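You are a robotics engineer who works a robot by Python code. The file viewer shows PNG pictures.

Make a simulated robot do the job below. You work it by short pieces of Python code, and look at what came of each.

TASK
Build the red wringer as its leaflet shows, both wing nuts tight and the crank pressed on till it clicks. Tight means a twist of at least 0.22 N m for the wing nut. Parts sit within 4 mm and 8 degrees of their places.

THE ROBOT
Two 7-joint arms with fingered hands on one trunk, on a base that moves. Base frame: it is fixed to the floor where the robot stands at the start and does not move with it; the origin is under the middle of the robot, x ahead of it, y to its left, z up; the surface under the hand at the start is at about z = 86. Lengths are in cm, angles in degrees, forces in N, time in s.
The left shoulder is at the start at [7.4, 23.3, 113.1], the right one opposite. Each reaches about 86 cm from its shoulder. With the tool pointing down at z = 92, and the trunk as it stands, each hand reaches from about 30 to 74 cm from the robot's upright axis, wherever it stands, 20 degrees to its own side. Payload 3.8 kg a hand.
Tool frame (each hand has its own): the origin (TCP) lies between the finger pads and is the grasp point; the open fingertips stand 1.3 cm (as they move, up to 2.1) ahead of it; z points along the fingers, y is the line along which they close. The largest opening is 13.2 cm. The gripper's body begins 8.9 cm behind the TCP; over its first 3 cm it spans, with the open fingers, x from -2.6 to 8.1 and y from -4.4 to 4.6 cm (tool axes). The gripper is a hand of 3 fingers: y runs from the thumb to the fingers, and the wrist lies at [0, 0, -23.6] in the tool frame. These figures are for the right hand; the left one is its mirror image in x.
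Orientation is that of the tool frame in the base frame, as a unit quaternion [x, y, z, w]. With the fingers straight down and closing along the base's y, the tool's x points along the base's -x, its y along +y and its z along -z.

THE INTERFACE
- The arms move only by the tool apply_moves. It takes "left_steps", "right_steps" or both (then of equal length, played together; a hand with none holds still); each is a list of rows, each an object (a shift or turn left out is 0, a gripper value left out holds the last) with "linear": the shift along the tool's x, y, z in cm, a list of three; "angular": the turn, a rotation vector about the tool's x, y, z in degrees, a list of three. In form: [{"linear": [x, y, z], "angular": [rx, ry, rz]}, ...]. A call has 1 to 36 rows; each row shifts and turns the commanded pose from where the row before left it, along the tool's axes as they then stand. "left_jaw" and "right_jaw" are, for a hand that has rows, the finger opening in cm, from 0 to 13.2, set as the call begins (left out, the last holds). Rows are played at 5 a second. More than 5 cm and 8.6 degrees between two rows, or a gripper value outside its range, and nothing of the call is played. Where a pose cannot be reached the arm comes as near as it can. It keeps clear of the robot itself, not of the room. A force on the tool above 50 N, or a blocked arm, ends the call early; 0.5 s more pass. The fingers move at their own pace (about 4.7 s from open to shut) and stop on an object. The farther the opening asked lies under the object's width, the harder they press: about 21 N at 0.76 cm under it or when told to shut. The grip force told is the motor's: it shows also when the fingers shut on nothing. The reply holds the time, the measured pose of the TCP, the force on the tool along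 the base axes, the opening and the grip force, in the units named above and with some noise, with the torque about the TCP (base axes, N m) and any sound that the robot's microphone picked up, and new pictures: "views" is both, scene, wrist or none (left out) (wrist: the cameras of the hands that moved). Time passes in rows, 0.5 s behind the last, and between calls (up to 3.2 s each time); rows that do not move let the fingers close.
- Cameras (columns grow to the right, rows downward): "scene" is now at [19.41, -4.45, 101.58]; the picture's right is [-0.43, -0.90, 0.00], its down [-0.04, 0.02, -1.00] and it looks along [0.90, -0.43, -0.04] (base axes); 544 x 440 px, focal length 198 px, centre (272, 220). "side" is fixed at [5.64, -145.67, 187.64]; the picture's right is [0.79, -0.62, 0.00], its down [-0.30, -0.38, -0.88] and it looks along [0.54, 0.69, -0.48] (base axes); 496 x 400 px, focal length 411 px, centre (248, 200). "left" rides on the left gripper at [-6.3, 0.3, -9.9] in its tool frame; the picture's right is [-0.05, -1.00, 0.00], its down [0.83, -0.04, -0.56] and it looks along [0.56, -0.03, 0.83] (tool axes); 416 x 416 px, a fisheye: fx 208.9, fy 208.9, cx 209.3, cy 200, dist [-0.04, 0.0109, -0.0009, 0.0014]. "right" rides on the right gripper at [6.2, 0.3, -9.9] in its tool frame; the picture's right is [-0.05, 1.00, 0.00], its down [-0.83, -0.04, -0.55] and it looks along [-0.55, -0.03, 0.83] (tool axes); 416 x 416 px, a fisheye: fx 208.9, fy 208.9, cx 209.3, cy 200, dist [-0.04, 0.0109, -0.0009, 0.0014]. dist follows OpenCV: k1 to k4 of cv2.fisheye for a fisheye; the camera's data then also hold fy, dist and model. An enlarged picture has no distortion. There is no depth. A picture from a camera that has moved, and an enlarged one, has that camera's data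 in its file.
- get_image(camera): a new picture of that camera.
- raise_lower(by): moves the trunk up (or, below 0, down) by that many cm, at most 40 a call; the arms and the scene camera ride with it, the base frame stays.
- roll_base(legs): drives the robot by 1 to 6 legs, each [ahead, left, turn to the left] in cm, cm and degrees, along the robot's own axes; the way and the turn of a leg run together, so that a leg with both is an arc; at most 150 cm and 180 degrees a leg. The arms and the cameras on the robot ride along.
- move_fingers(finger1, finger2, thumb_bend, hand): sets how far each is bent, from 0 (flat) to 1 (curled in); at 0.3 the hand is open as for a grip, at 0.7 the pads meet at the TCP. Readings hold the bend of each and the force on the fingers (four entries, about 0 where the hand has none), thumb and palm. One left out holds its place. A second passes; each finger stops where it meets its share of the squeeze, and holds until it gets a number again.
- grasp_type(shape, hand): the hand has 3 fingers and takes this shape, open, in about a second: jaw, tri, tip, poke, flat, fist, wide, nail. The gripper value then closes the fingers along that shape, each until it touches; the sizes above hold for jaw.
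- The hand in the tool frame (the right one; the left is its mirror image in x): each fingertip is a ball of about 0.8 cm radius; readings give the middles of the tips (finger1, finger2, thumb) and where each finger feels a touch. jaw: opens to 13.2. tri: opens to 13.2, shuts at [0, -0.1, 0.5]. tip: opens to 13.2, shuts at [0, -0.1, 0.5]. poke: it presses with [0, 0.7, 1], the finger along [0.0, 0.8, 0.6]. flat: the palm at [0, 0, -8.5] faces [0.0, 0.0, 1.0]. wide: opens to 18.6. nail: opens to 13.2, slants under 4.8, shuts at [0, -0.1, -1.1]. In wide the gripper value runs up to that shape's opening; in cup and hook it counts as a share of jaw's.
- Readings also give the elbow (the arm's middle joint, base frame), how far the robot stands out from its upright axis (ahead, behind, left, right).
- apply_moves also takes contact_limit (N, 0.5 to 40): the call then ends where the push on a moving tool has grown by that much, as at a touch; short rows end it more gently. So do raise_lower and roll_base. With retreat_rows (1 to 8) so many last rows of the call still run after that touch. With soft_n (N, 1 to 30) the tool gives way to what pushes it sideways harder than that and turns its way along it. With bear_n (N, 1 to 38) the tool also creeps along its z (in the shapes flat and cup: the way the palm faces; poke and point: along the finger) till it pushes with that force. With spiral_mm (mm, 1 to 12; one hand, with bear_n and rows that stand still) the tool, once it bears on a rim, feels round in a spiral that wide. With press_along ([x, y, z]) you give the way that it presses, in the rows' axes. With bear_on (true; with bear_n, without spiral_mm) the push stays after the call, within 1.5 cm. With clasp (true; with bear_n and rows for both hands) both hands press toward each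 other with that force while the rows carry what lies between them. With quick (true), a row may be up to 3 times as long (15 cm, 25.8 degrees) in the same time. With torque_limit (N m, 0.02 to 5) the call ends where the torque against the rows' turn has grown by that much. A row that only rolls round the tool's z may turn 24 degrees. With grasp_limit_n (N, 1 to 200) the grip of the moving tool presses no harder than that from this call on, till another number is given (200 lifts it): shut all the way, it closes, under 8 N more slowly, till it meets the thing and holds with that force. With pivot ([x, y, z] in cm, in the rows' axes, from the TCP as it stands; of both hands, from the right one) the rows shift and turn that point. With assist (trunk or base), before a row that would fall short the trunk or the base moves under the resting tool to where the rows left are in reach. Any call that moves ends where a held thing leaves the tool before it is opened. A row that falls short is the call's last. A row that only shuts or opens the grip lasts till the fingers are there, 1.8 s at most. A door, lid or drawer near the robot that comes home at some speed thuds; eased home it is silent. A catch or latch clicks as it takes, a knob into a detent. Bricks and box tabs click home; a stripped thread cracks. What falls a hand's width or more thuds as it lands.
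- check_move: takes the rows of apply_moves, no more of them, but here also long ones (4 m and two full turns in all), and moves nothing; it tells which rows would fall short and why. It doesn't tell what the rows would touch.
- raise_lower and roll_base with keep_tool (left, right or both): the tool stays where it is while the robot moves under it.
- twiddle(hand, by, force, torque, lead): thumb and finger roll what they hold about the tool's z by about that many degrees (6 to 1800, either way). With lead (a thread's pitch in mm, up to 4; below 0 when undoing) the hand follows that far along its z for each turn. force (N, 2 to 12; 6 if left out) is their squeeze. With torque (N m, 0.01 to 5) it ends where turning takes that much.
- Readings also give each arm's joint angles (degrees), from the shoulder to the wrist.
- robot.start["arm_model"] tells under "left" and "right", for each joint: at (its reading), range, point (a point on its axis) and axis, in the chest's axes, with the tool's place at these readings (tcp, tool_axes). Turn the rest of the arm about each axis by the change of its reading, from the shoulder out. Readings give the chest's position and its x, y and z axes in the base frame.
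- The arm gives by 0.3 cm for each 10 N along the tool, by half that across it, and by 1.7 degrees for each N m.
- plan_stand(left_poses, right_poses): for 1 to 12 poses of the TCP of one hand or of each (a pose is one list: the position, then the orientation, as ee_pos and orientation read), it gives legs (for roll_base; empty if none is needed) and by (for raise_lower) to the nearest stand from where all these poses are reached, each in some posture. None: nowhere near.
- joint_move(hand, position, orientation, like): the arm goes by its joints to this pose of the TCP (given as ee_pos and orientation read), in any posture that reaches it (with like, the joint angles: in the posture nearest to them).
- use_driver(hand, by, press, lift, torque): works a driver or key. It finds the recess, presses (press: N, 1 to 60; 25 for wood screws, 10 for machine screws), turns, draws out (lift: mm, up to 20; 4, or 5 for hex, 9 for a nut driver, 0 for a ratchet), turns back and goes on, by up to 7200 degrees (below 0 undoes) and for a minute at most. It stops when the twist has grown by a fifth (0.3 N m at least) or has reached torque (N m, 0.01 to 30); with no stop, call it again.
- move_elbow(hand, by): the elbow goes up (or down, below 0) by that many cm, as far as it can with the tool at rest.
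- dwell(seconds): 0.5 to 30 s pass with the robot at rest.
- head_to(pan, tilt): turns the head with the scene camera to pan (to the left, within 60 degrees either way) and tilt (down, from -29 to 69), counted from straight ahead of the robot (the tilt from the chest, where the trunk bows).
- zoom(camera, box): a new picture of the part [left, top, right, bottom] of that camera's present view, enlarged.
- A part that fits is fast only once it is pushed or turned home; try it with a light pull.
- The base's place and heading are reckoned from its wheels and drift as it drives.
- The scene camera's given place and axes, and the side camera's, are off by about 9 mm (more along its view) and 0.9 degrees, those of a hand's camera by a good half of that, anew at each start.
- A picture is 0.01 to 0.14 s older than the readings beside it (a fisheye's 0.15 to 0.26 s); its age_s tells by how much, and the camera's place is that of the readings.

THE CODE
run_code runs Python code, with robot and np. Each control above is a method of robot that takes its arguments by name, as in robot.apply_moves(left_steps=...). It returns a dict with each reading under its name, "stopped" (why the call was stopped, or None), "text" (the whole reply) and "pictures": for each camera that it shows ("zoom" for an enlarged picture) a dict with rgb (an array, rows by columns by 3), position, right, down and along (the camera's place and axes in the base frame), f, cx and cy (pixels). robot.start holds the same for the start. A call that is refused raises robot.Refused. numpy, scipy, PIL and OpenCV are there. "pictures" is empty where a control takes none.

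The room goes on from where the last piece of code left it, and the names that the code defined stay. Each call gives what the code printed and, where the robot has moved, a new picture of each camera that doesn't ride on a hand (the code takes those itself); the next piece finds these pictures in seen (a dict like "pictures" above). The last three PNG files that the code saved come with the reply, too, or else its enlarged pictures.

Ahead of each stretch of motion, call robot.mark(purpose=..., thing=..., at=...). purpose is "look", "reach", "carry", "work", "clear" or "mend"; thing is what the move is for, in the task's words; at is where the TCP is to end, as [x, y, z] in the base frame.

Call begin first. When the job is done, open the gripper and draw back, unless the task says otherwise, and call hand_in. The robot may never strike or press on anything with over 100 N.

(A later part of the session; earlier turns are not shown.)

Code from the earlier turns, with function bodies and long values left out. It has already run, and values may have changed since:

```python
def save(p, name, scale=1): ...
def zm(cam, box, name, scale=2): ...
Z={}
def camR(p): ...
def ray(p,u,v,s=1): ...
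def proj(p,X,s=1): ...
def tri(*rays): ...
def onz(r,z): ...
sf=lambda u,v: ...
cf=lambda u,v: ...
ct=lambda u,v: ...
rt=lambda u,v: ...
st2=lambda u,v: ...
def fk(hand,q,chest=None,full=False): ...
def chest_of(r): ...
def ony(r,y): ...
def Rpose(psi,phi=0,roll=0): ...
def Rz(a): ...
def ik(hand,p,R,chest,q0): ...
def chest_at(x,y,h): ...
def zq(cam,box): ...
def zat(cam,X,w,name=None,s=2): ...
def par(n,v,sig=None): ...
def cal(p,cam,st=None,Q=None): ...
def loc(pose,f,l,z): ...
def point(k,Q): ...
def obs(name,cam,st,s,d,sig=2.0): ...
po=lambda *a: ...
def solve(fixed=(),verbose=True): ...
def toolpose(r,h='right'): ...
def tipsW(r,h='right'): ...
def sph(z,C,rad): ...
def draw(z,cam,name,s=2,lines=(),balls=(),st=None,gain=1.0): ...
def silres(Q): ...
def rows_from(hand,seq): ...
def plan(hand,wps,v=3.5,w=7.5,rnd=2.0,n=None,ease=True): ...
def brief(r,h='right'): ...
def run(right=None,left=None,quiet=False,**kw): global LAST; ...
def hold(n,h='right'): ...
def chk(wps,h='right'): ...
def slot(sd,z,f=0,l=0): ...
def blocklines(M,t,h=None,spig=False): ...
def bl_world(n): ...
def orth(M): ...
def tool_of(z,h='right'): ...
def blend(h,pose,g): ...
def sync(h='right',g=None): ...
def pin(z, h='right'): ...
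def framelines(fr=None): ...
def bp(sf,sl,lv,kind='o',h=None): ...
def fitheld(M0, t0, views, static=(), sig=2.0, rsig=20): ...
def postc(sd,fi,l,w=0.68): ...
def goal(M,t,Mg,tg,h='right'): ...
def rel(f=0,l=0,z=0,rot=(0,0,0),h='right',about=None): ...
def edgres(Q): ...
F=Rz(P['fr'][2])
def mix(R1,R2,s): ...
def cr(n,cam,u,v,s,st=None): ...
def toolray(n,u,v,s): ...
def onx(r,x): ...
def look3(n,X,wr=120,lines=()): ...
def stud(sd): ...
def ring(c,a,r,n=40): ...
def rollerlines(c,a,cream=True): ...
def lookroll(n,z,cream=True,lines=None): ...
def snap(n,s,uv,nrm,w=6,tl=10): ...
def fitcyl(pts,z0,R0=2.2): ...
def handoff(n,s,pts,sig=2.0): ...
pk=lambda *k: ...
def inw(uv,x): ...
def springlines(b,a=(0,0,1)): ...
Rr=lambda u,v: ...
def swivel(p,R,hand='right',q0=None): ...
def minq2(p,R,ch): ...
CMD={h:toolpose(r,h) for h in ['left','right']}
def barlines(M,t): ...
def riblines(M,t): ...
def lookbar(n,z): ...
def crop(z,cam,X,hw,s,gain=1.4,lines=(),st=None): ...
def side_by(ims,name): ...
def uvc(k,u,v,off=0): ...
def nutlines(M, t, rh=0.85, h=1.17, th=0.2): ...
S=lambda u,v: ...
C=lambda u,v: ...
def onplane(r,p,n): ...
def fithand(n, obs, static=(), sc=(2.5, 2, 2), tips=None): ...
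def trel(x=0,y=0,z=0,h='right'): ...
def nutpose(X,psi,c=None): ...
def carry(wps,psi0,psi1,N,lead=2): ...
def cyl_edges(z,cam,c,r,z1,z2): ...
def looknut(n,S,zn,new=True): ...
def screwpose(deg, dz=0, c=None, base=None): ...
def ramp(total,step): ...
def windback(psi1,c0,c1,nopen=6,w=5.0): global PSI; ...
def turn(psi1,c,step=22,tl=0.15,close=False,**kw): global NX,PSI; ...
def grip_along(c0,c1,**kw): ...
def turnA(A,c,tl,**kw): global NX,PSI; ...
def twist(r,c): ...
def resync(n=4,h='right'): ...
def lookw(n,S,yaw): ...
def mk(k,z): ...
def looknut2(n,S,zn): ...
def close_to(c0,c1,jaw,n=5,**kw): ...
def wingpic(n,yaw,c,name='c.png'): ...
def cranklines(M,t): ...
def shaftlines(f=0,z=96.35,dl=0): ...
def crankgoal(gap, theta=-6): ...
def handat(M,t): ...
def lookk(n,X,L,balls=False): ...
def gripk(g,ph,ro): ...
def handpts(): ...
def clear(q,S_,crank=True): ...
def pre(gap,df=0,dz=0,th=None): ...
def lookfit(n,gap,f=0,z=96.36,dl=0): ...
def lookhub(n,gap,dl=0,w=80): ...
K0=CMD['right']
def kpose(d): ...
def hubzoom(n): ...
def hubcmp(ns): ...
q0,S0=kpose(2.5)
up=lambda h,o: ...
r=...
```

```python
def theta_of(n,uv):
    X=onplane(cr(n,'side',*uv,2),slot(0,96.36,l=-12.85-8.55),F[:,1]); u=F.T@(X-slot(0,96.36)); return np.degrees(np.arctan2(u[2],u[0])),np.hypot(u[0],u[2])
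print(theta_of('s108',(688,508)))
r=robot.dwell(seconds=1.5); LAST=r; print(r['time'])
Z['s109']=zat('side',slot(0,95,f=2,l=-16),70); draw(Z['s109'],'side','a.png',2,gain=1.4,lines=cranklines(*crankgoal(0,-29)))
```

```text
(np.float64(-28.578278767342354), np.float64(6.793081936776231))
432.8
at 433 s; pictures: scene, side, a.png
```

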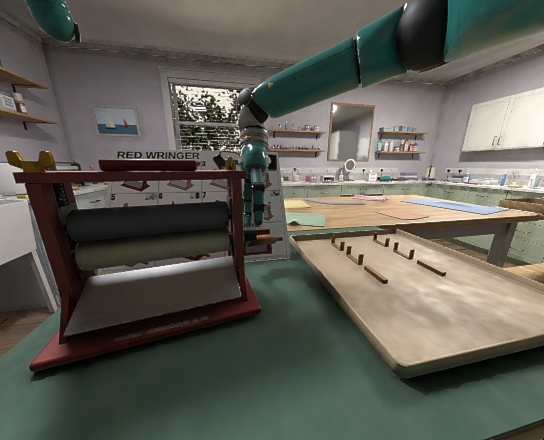

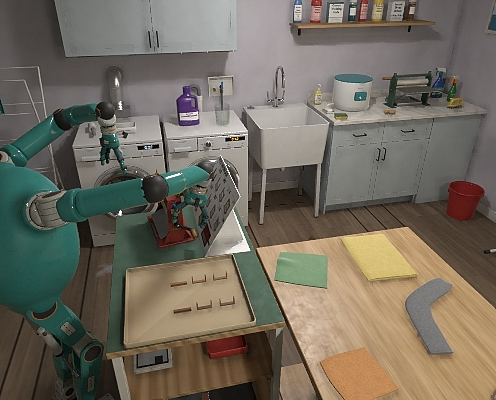

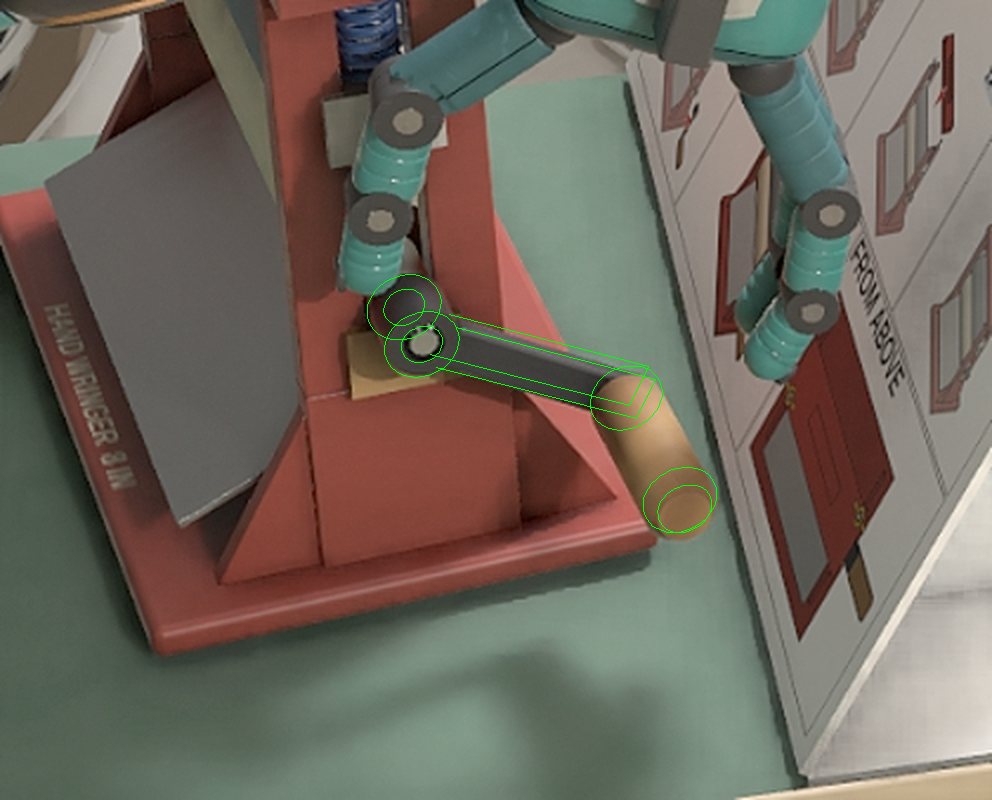

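```python
Mh,_=crankgoal(0,-4); Rp=Mh@gripk(0,20,0); tipm=np.array([0,5.85,.4])
def pushpose(th,extra=0,a=6.2,dz=0):
    t=np.radians(th); d=1.75+.41*np.cos(t)+extra
    X=slot(0,96.36+6.78*np.sin(t)+d*np.cos(t)+dz,f=6.78*np.cos(t)-d*np.sin(t),l=-12.85-a)
    return (X-Rp@tipm-np.array([.15,0,0]),Rp)
p,R=CMD['right']
app=plan('right',[(p-F[:,1]*2.0+[0,0,.1],mix(R,Rp,.3)),pushpose(-31,2.0),pushpose(-31,.5)],v=1.2,w=5,rnd=.6)
arc=[pushpose(th) for th in np.linspace(-31,-90,16)]
for q,S_ in app+arc[::3]: print(F.T@(q-slot(0,96.36)),clear(q+[.15,0,0],S_,crank=False))
print(robot.check_move(right_steps=rows_from('right',app+arc))['text'])
```

```text
[  4.15 -17.     1.62] {'frame': (2.3, 'palm'), 'leaf': (3.5, 'kn2'), 'z': (95.2, 'tip')}
[  4.07 -18.06   1.65] {'frame': (2.5, 'cam'), 'leaf': (3.5, 'kn2'), 'z': (95.3, 'tip')}
[  3.64 -18.59   1.49] {'frame': (1.3, 'cam'), 'leaf': (3.8, 'kn2'), 'z': (95.4, 'tip')}
[  3.01 -18.84   1.23] {'frame': (0.8, 'cam'), 'leaf': (4.3, 'kn2'), 'z': (95.3, 'tip')}
[  2.36 -19.08   0.94] {'frame': (1.1, 'cam'), 'leaf': (4.8, 'kn2'), 'z': (95.2, 'tip')}
[  1.74 -19.21   0.37] {'frame': (1.6, 'cam'), 'leaf': (5.1, 'kn2'), 'z': (94.8, 'tip')}
[  1.35 -19.23  -0.23] {'frame': (1.6, 'cam'), 'leaf': (5.1, 'kn2'), 'z': (94.2, 'tip')}
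[  1.2  -19.23  -0.48] {'frame': (1.6, 'cam'), 'leaf': (5.1, 'kn2'), 'z': (93.9, 'tip')}
[  0.94 -19.23  -0.91] {'frame': (1.6, 'cam'), 'leaf': (5.2, 'kn2'), 'z': (93.5, 'tip')}
[  0.41 -19.23  -2.32] {'frame': (2.2, 'cam'), 'leaf': (4.9, 'kn2'), 'z': (92.1, 'tip')}
[ -0.41 -19.23  -3.59] {'frame': (2.0, 'cam'), 'leaf': (5.0, 'kn2'), 'z': (90.8, 'tip')}
[ -1.49 -19.23  -4.66] {'frame': (1.9, 'cam'), 'leaf': (5.4, 'kn2'), 'z': (89.7, 'tip')}
[ -2.77 -19.23  -5.48] {'frame': (1.7, 'cam'), 'leaf': (6.1, 'kn2'), 'z': (88.9, 'tip')}
[ -4.2  -19.23  -6.  ] {'frame': (1.9, 'cam'), 'leaf': (7.1, 'kn2'), 'z': (88.4, 'tip')}
every row is in reach
right fingertips at the last pose, as now bent (base frame): [[71.3, -19.2, 90.1], [70.7, -21.4, 89.2], [59.7, -17.1, 90.6]]
at 433 s; pictures: scene, side
```

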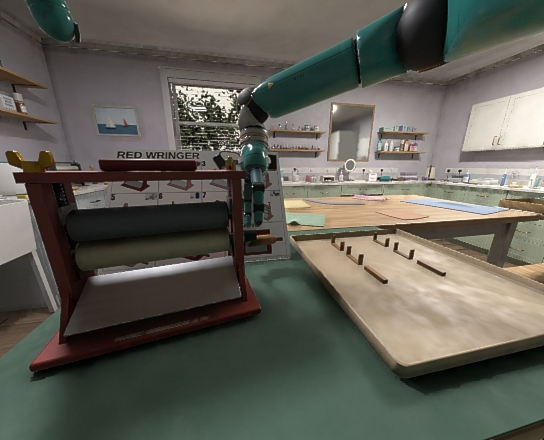

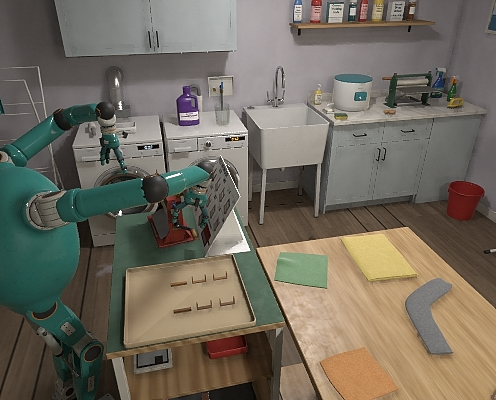

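```python
Rmid=crankgoal(0,-16)[0]@gripk(5,15,0)
app=plan('right',[(p-F[:,1]*2.6+[0,0,.1],Rmid),pushpose(-31,2.0,a=6.4),pushpose(-31,.5,a=6.4)],v=1.2,w=5,rnd=.6)
arc=[pushpose(th,a=6.4) for th in np.linspace(-31,-89.5,16)]
mc=min(clear(q+[.15,0,0],S_,crank=False)['frame'] for q,S_ in app+arc); print(mc)
if mc[0]>1.2:
    robot.mark(purpose='reach',thing='crank',at=list(app[-1][0]))
    r=run(right=app,quiet=True)
    if not r['stopped']:
        robot.mark(purpose='work',thing='crank',at=list(arc[-1][0]))
        r=run(right=arc,contact_limit=5)
Z['s110']=zat('side',slot(0,94,f=0,l=-16),70); draw(Z['s110'],'side','a.png',2,gain=1.4,lines=cranklines(*crankgoal(0,-90)))
Z['c110']=zat('scene',slot(0,94,l=-16),120); draw(Z['c110'],'scene','b.png',2,gain=1.7,lines=cranklines(*crankgoal(0,-90)))
```

```text
(1.5, 'cam')
t 438.3 stop: None | pos [ 65.61 -18.99  90.42] err [0.25 0.14 0.04] [-0.16 -0.12  0.  ] F [1.4, -0.6, 0.9] M [0.0, -0.03, -0.02] w 10.15 gf 0.0 ff [0.1, 1.2, 0.1, 0.0, 0.0, 0.0]
   tips [[1.19, 5.8, 0.52], [-1.16, 5.76, 0.47], [0.01, -6.06, 0.39]] q [83.3, 94.2, -95.4, 113.2, -69.0, 49.3, -128.2] elb [43.69, -43.94, 125.88] chest [19.53, 6.29, 118.19]
   > right_touch: [-, [-1.13, 5.06, 0.51], -]
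   > right joints allow a turn about the tool's z of: [310.0, -40.0]
at 438 s; pictures: scene, side, a.png, b.png
```

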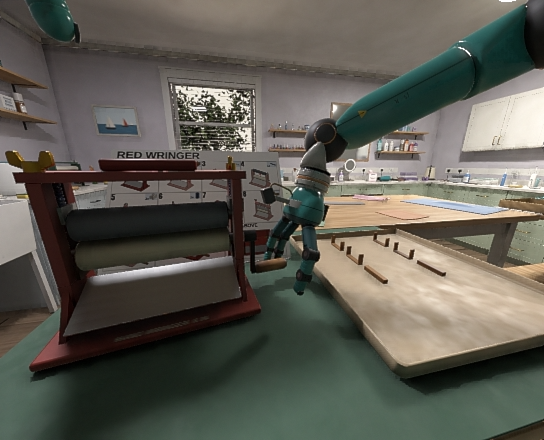

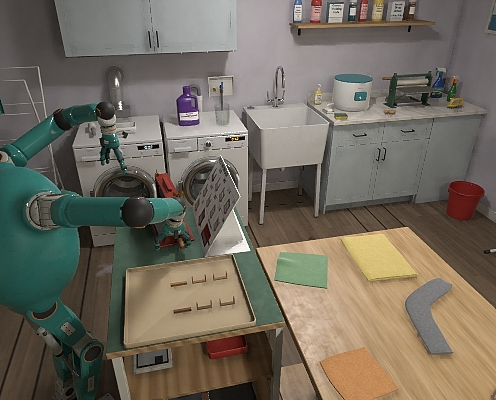

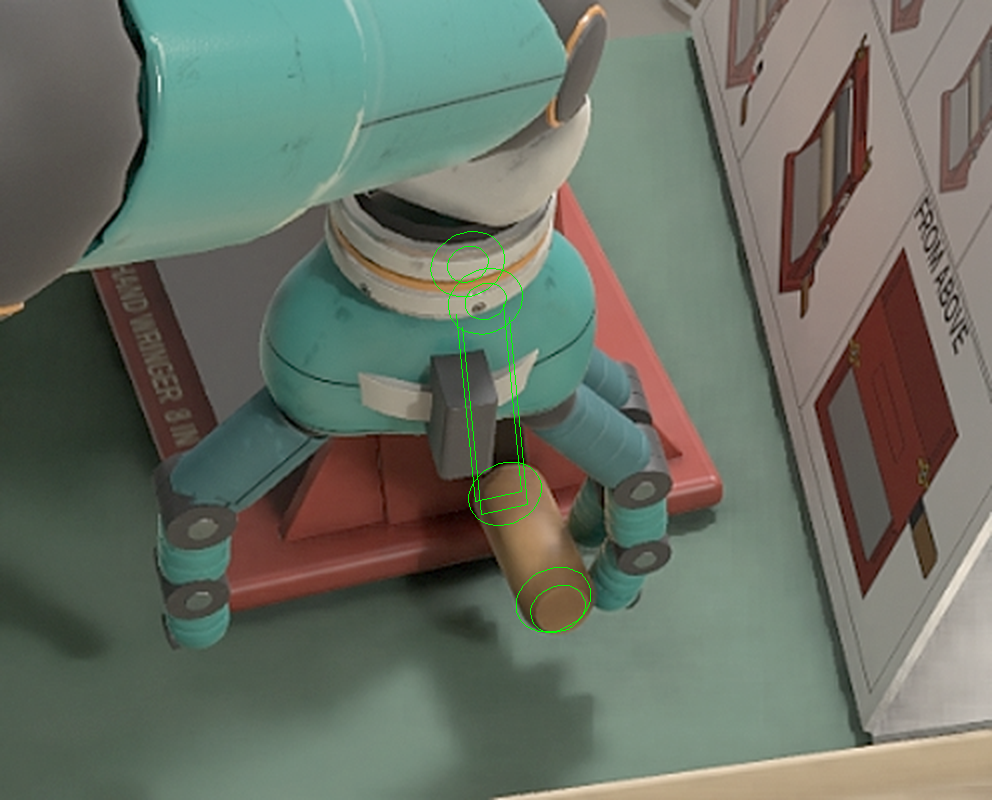

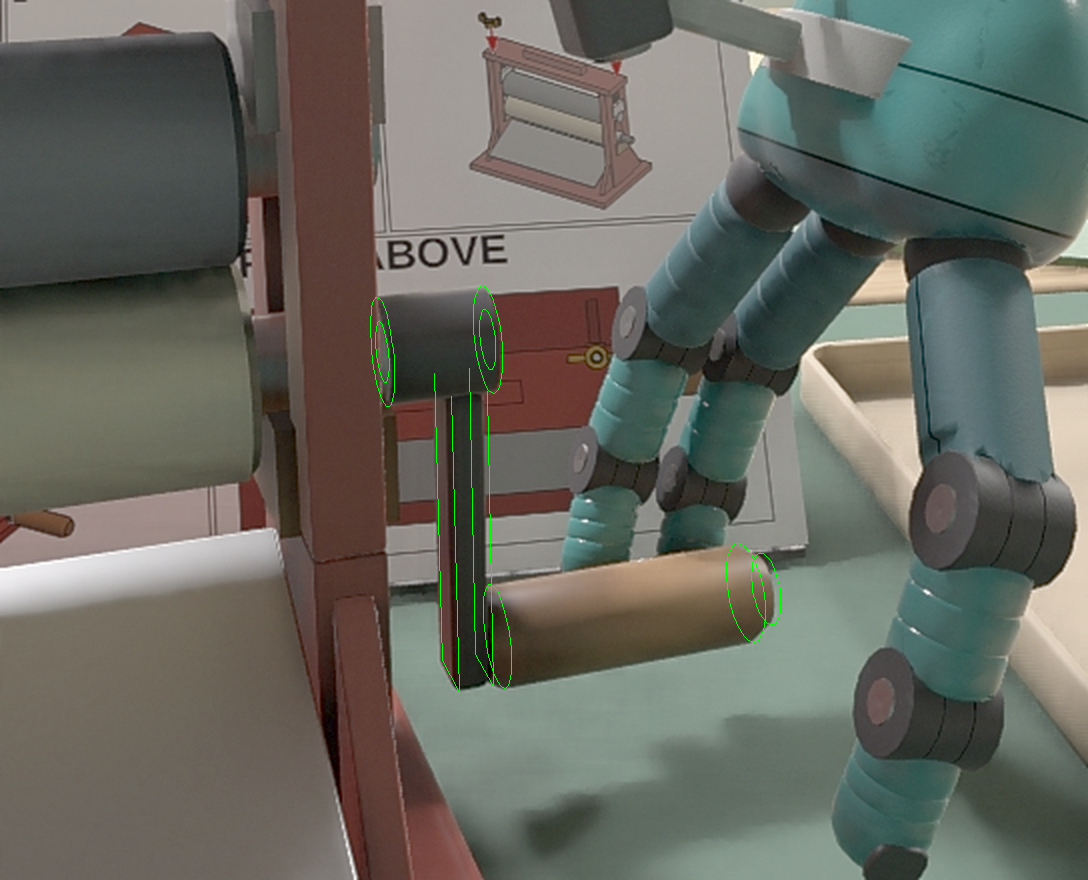

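```python
p,R=CMD['right']
wps=[rel(.6,-.4,.9),rel(.6,-4.5,6),rel(-4,-14,15)]
s_=plan('right',wps,v=2.5,rnd=.5); s_=[rel(.45,-.05,.15)]+s_
print(min(clear(q+[.15,0,0],S_,crank=False)['frame'] for q,S_ in s_),min(clear(q+[.15,0,0],S_,crank=False)['leaf'] for q,S_ in s_))
robot.mark(purpose='clear',thing='crank',at=list(wps[-1][0]))
r=run(right=s_)
Z['cF']=zq('scene',[0,135,300,378]); draw(Z['cF'],'scene','a.png',2,gain=1.6)
Z['sF']=zat('side',slot(0,99,l=-9),110); draw(Z['sF'],'side','b.png',2.2,gain=1.3)
Z['sG']=zat('side',slot(0,101.5,l=-12.5),60); draw(Z['sG'],'side','c.png',2.2,gain=1.3)
```

```text
(2.0, 'cam') (6.7, 'kn2')
t 441.2 stop: None | pos [ 57.87 -31.41 105.53] err [0.23 0.06 0.15] [-0.21  0.13  0.05] F [0.6, -0.5, 0.1] M [-0.03, 0.01, -0.07] w 10.08 gf 0.2 ff [0.0, 0.0, 0.1, 0.1, 0.0, 0.0]
   tips [[1.19, 5.8, 0.52], [-1.25, 5.78, 0.61], [0.01, -6.06, 0.39]] q [94.6, 123.4, -89.2, 115.2, -54.6, 76.9, -146.2] elb [27.98, -46.97, 129.48] chest [19.53, 6.3, 118.18]
   > right joints allow a turn about the tool's z of: [320.0, -20.0]
at 441 s; pictures: scene, side, a.png, b.png, c.png
```

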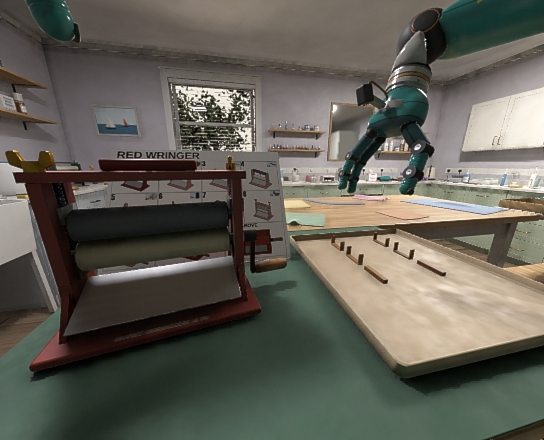

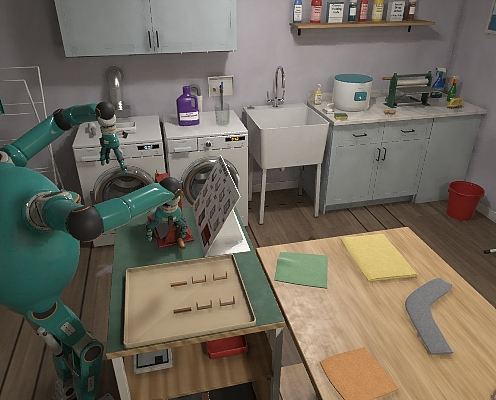

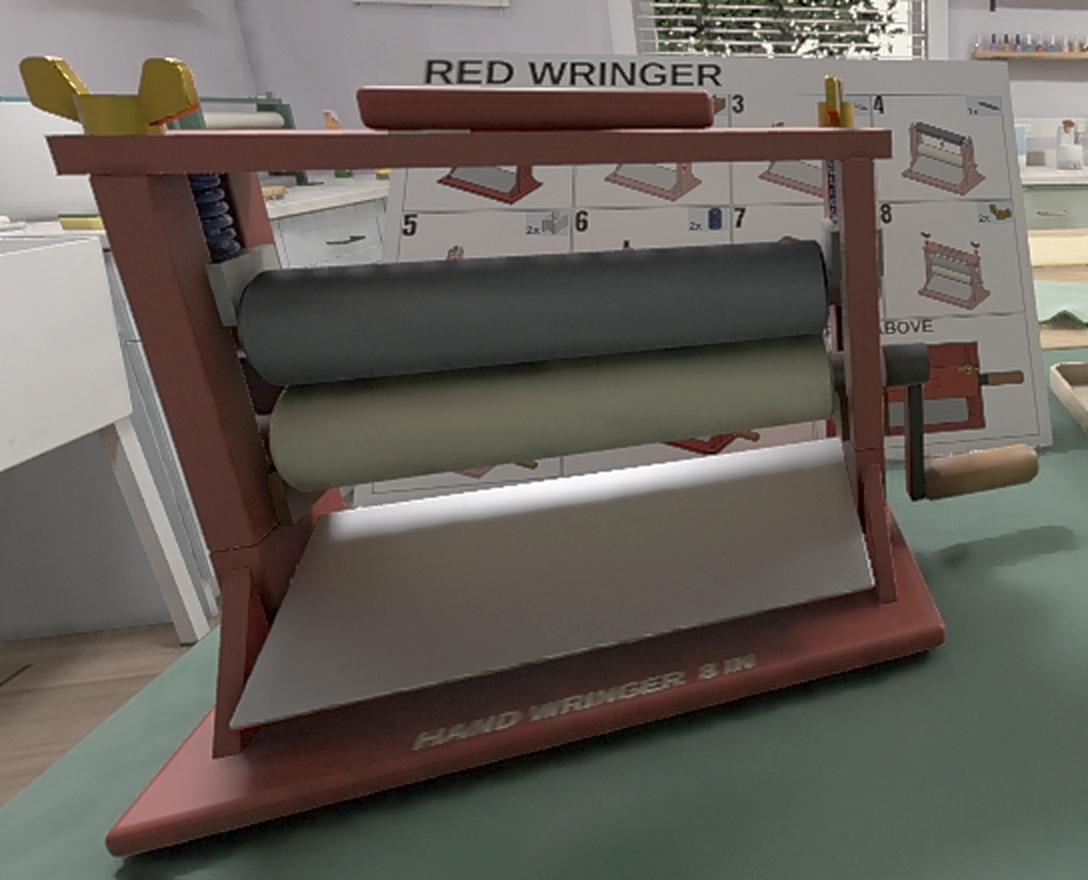

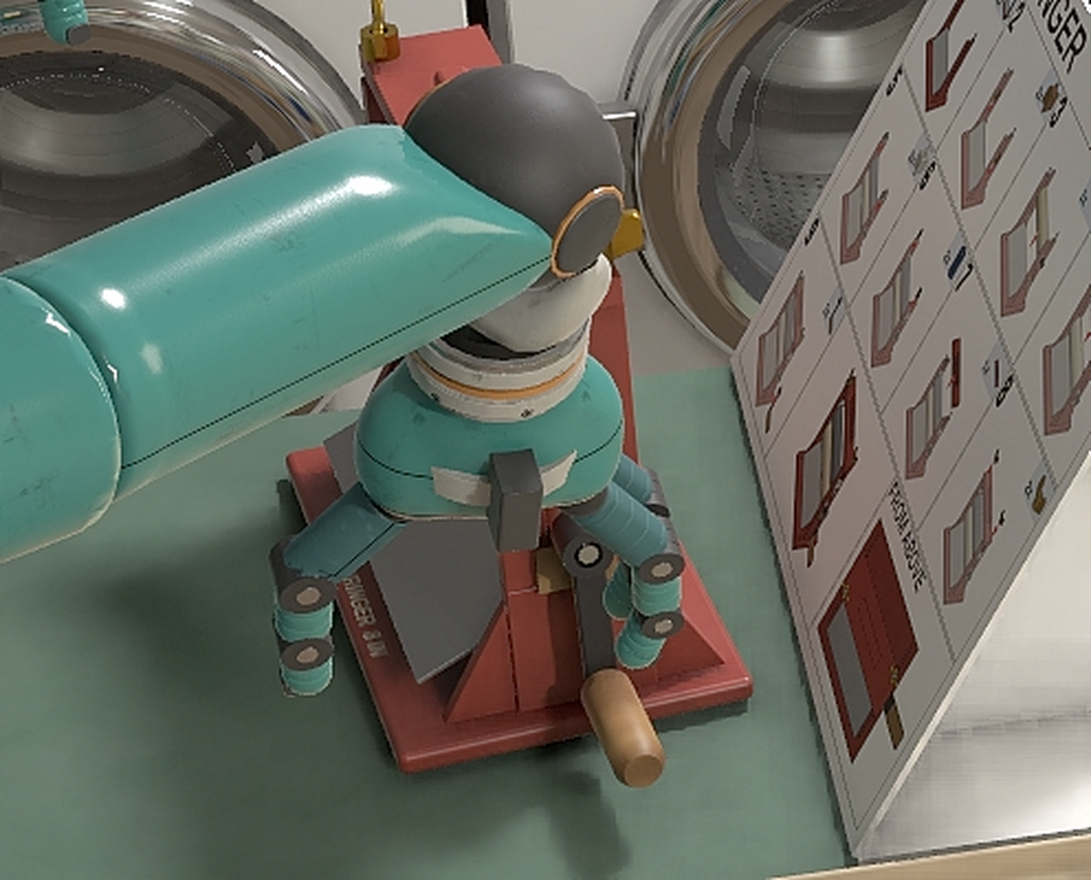

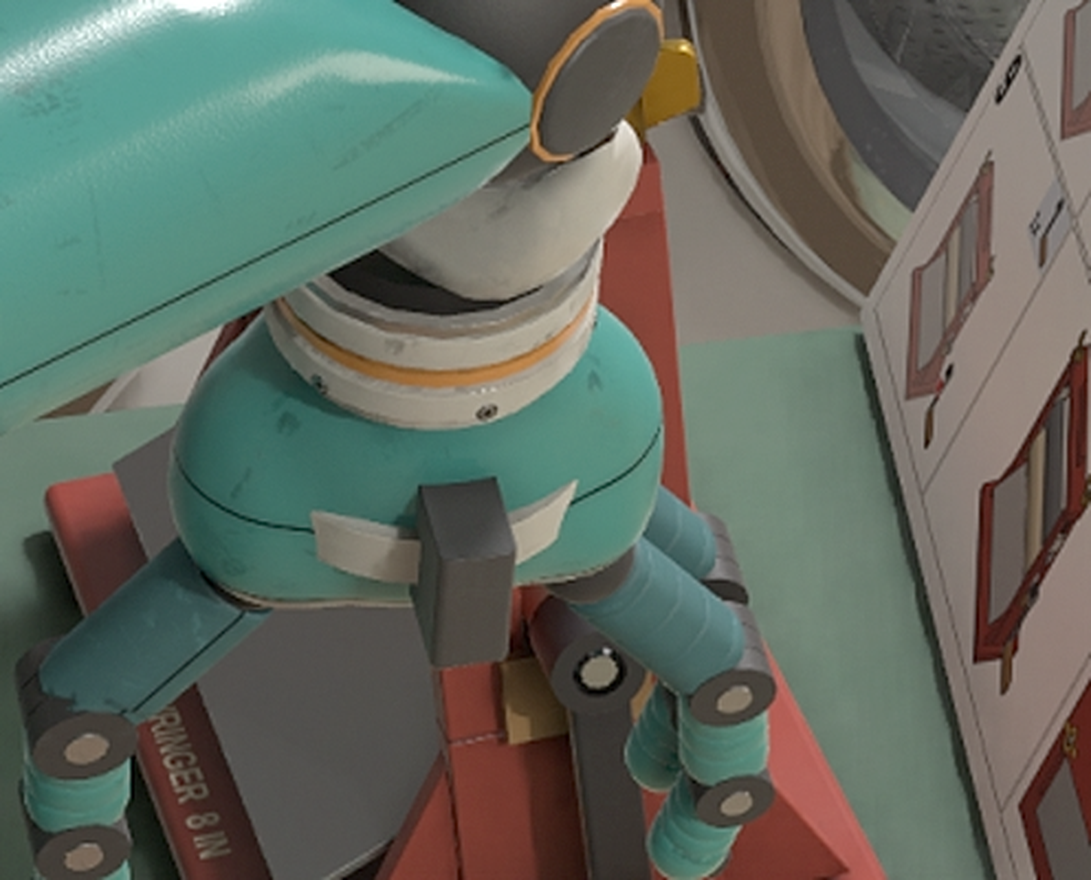

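```python
zl=zat('scene',slot(1,102.5),110); draw(zl,'scene','a.png',2,gain=1.9)
zr=zat('scene',slot(-1,102),120); draw(zr,'scene','b.png',2,gain=1.9)
zl2=zat('scene',slot(1,96),91); draw(zl2,'scene','c.png',2,gain=2.0)
```

```text
at 441 s; pictures: a.png, b.png, c.png
```

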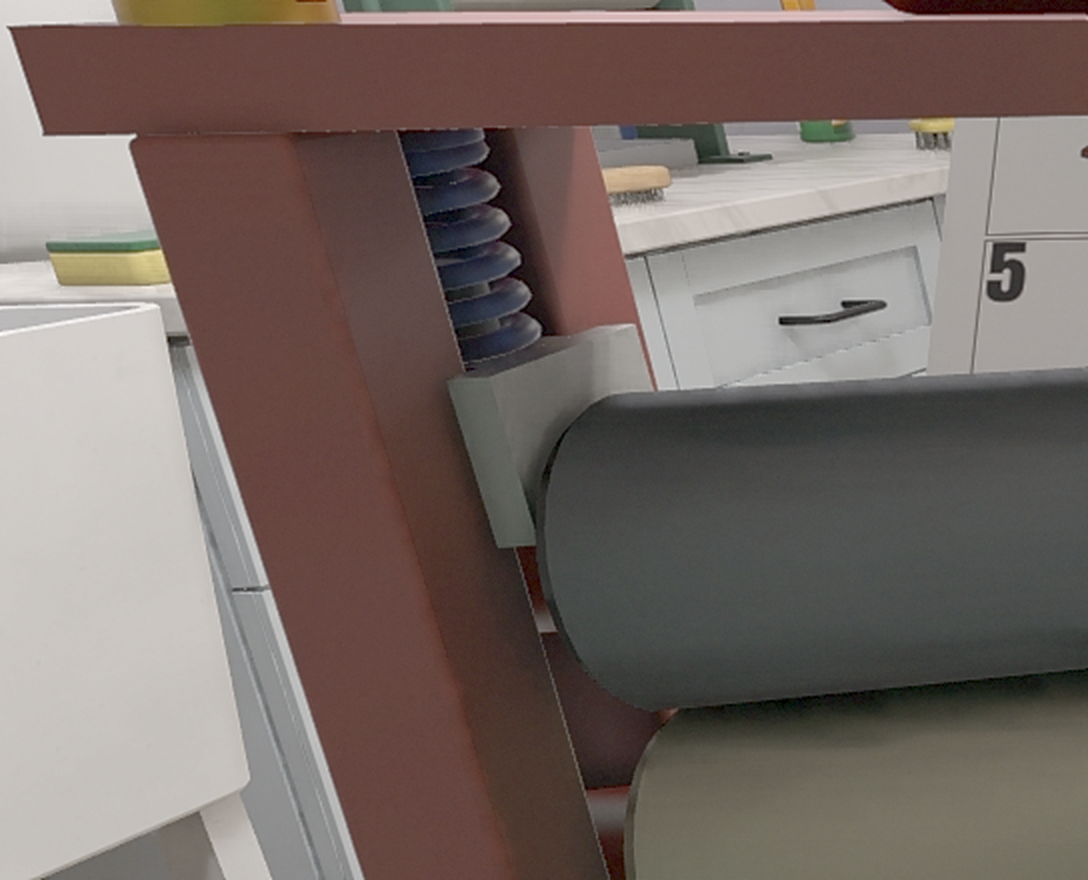

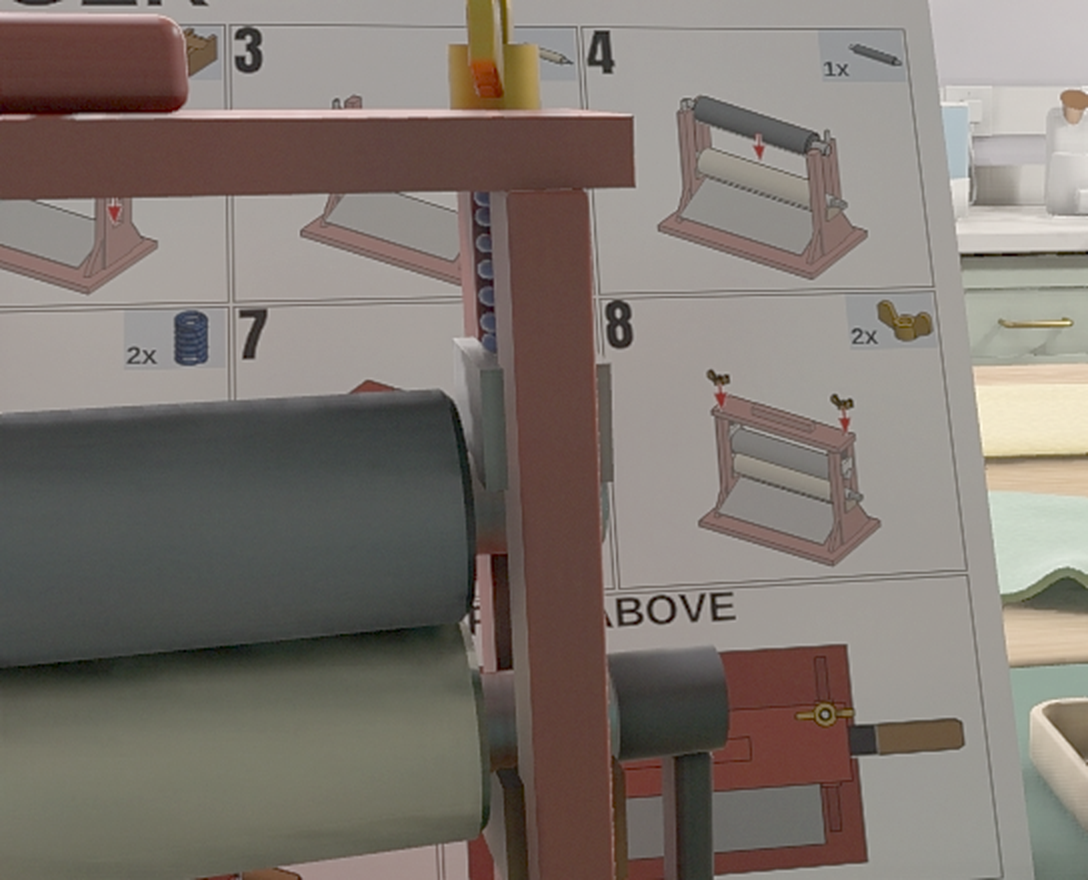

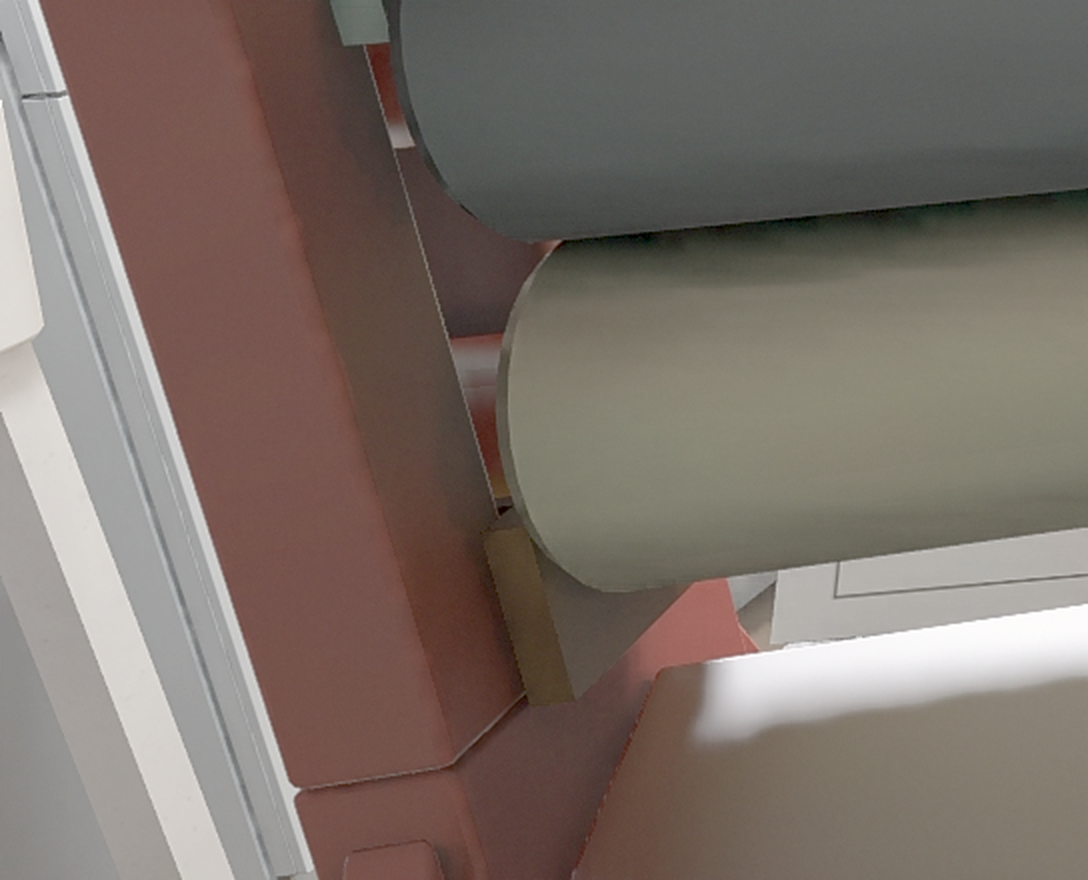

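Request:
hand_in()

```text
Handed in.
```

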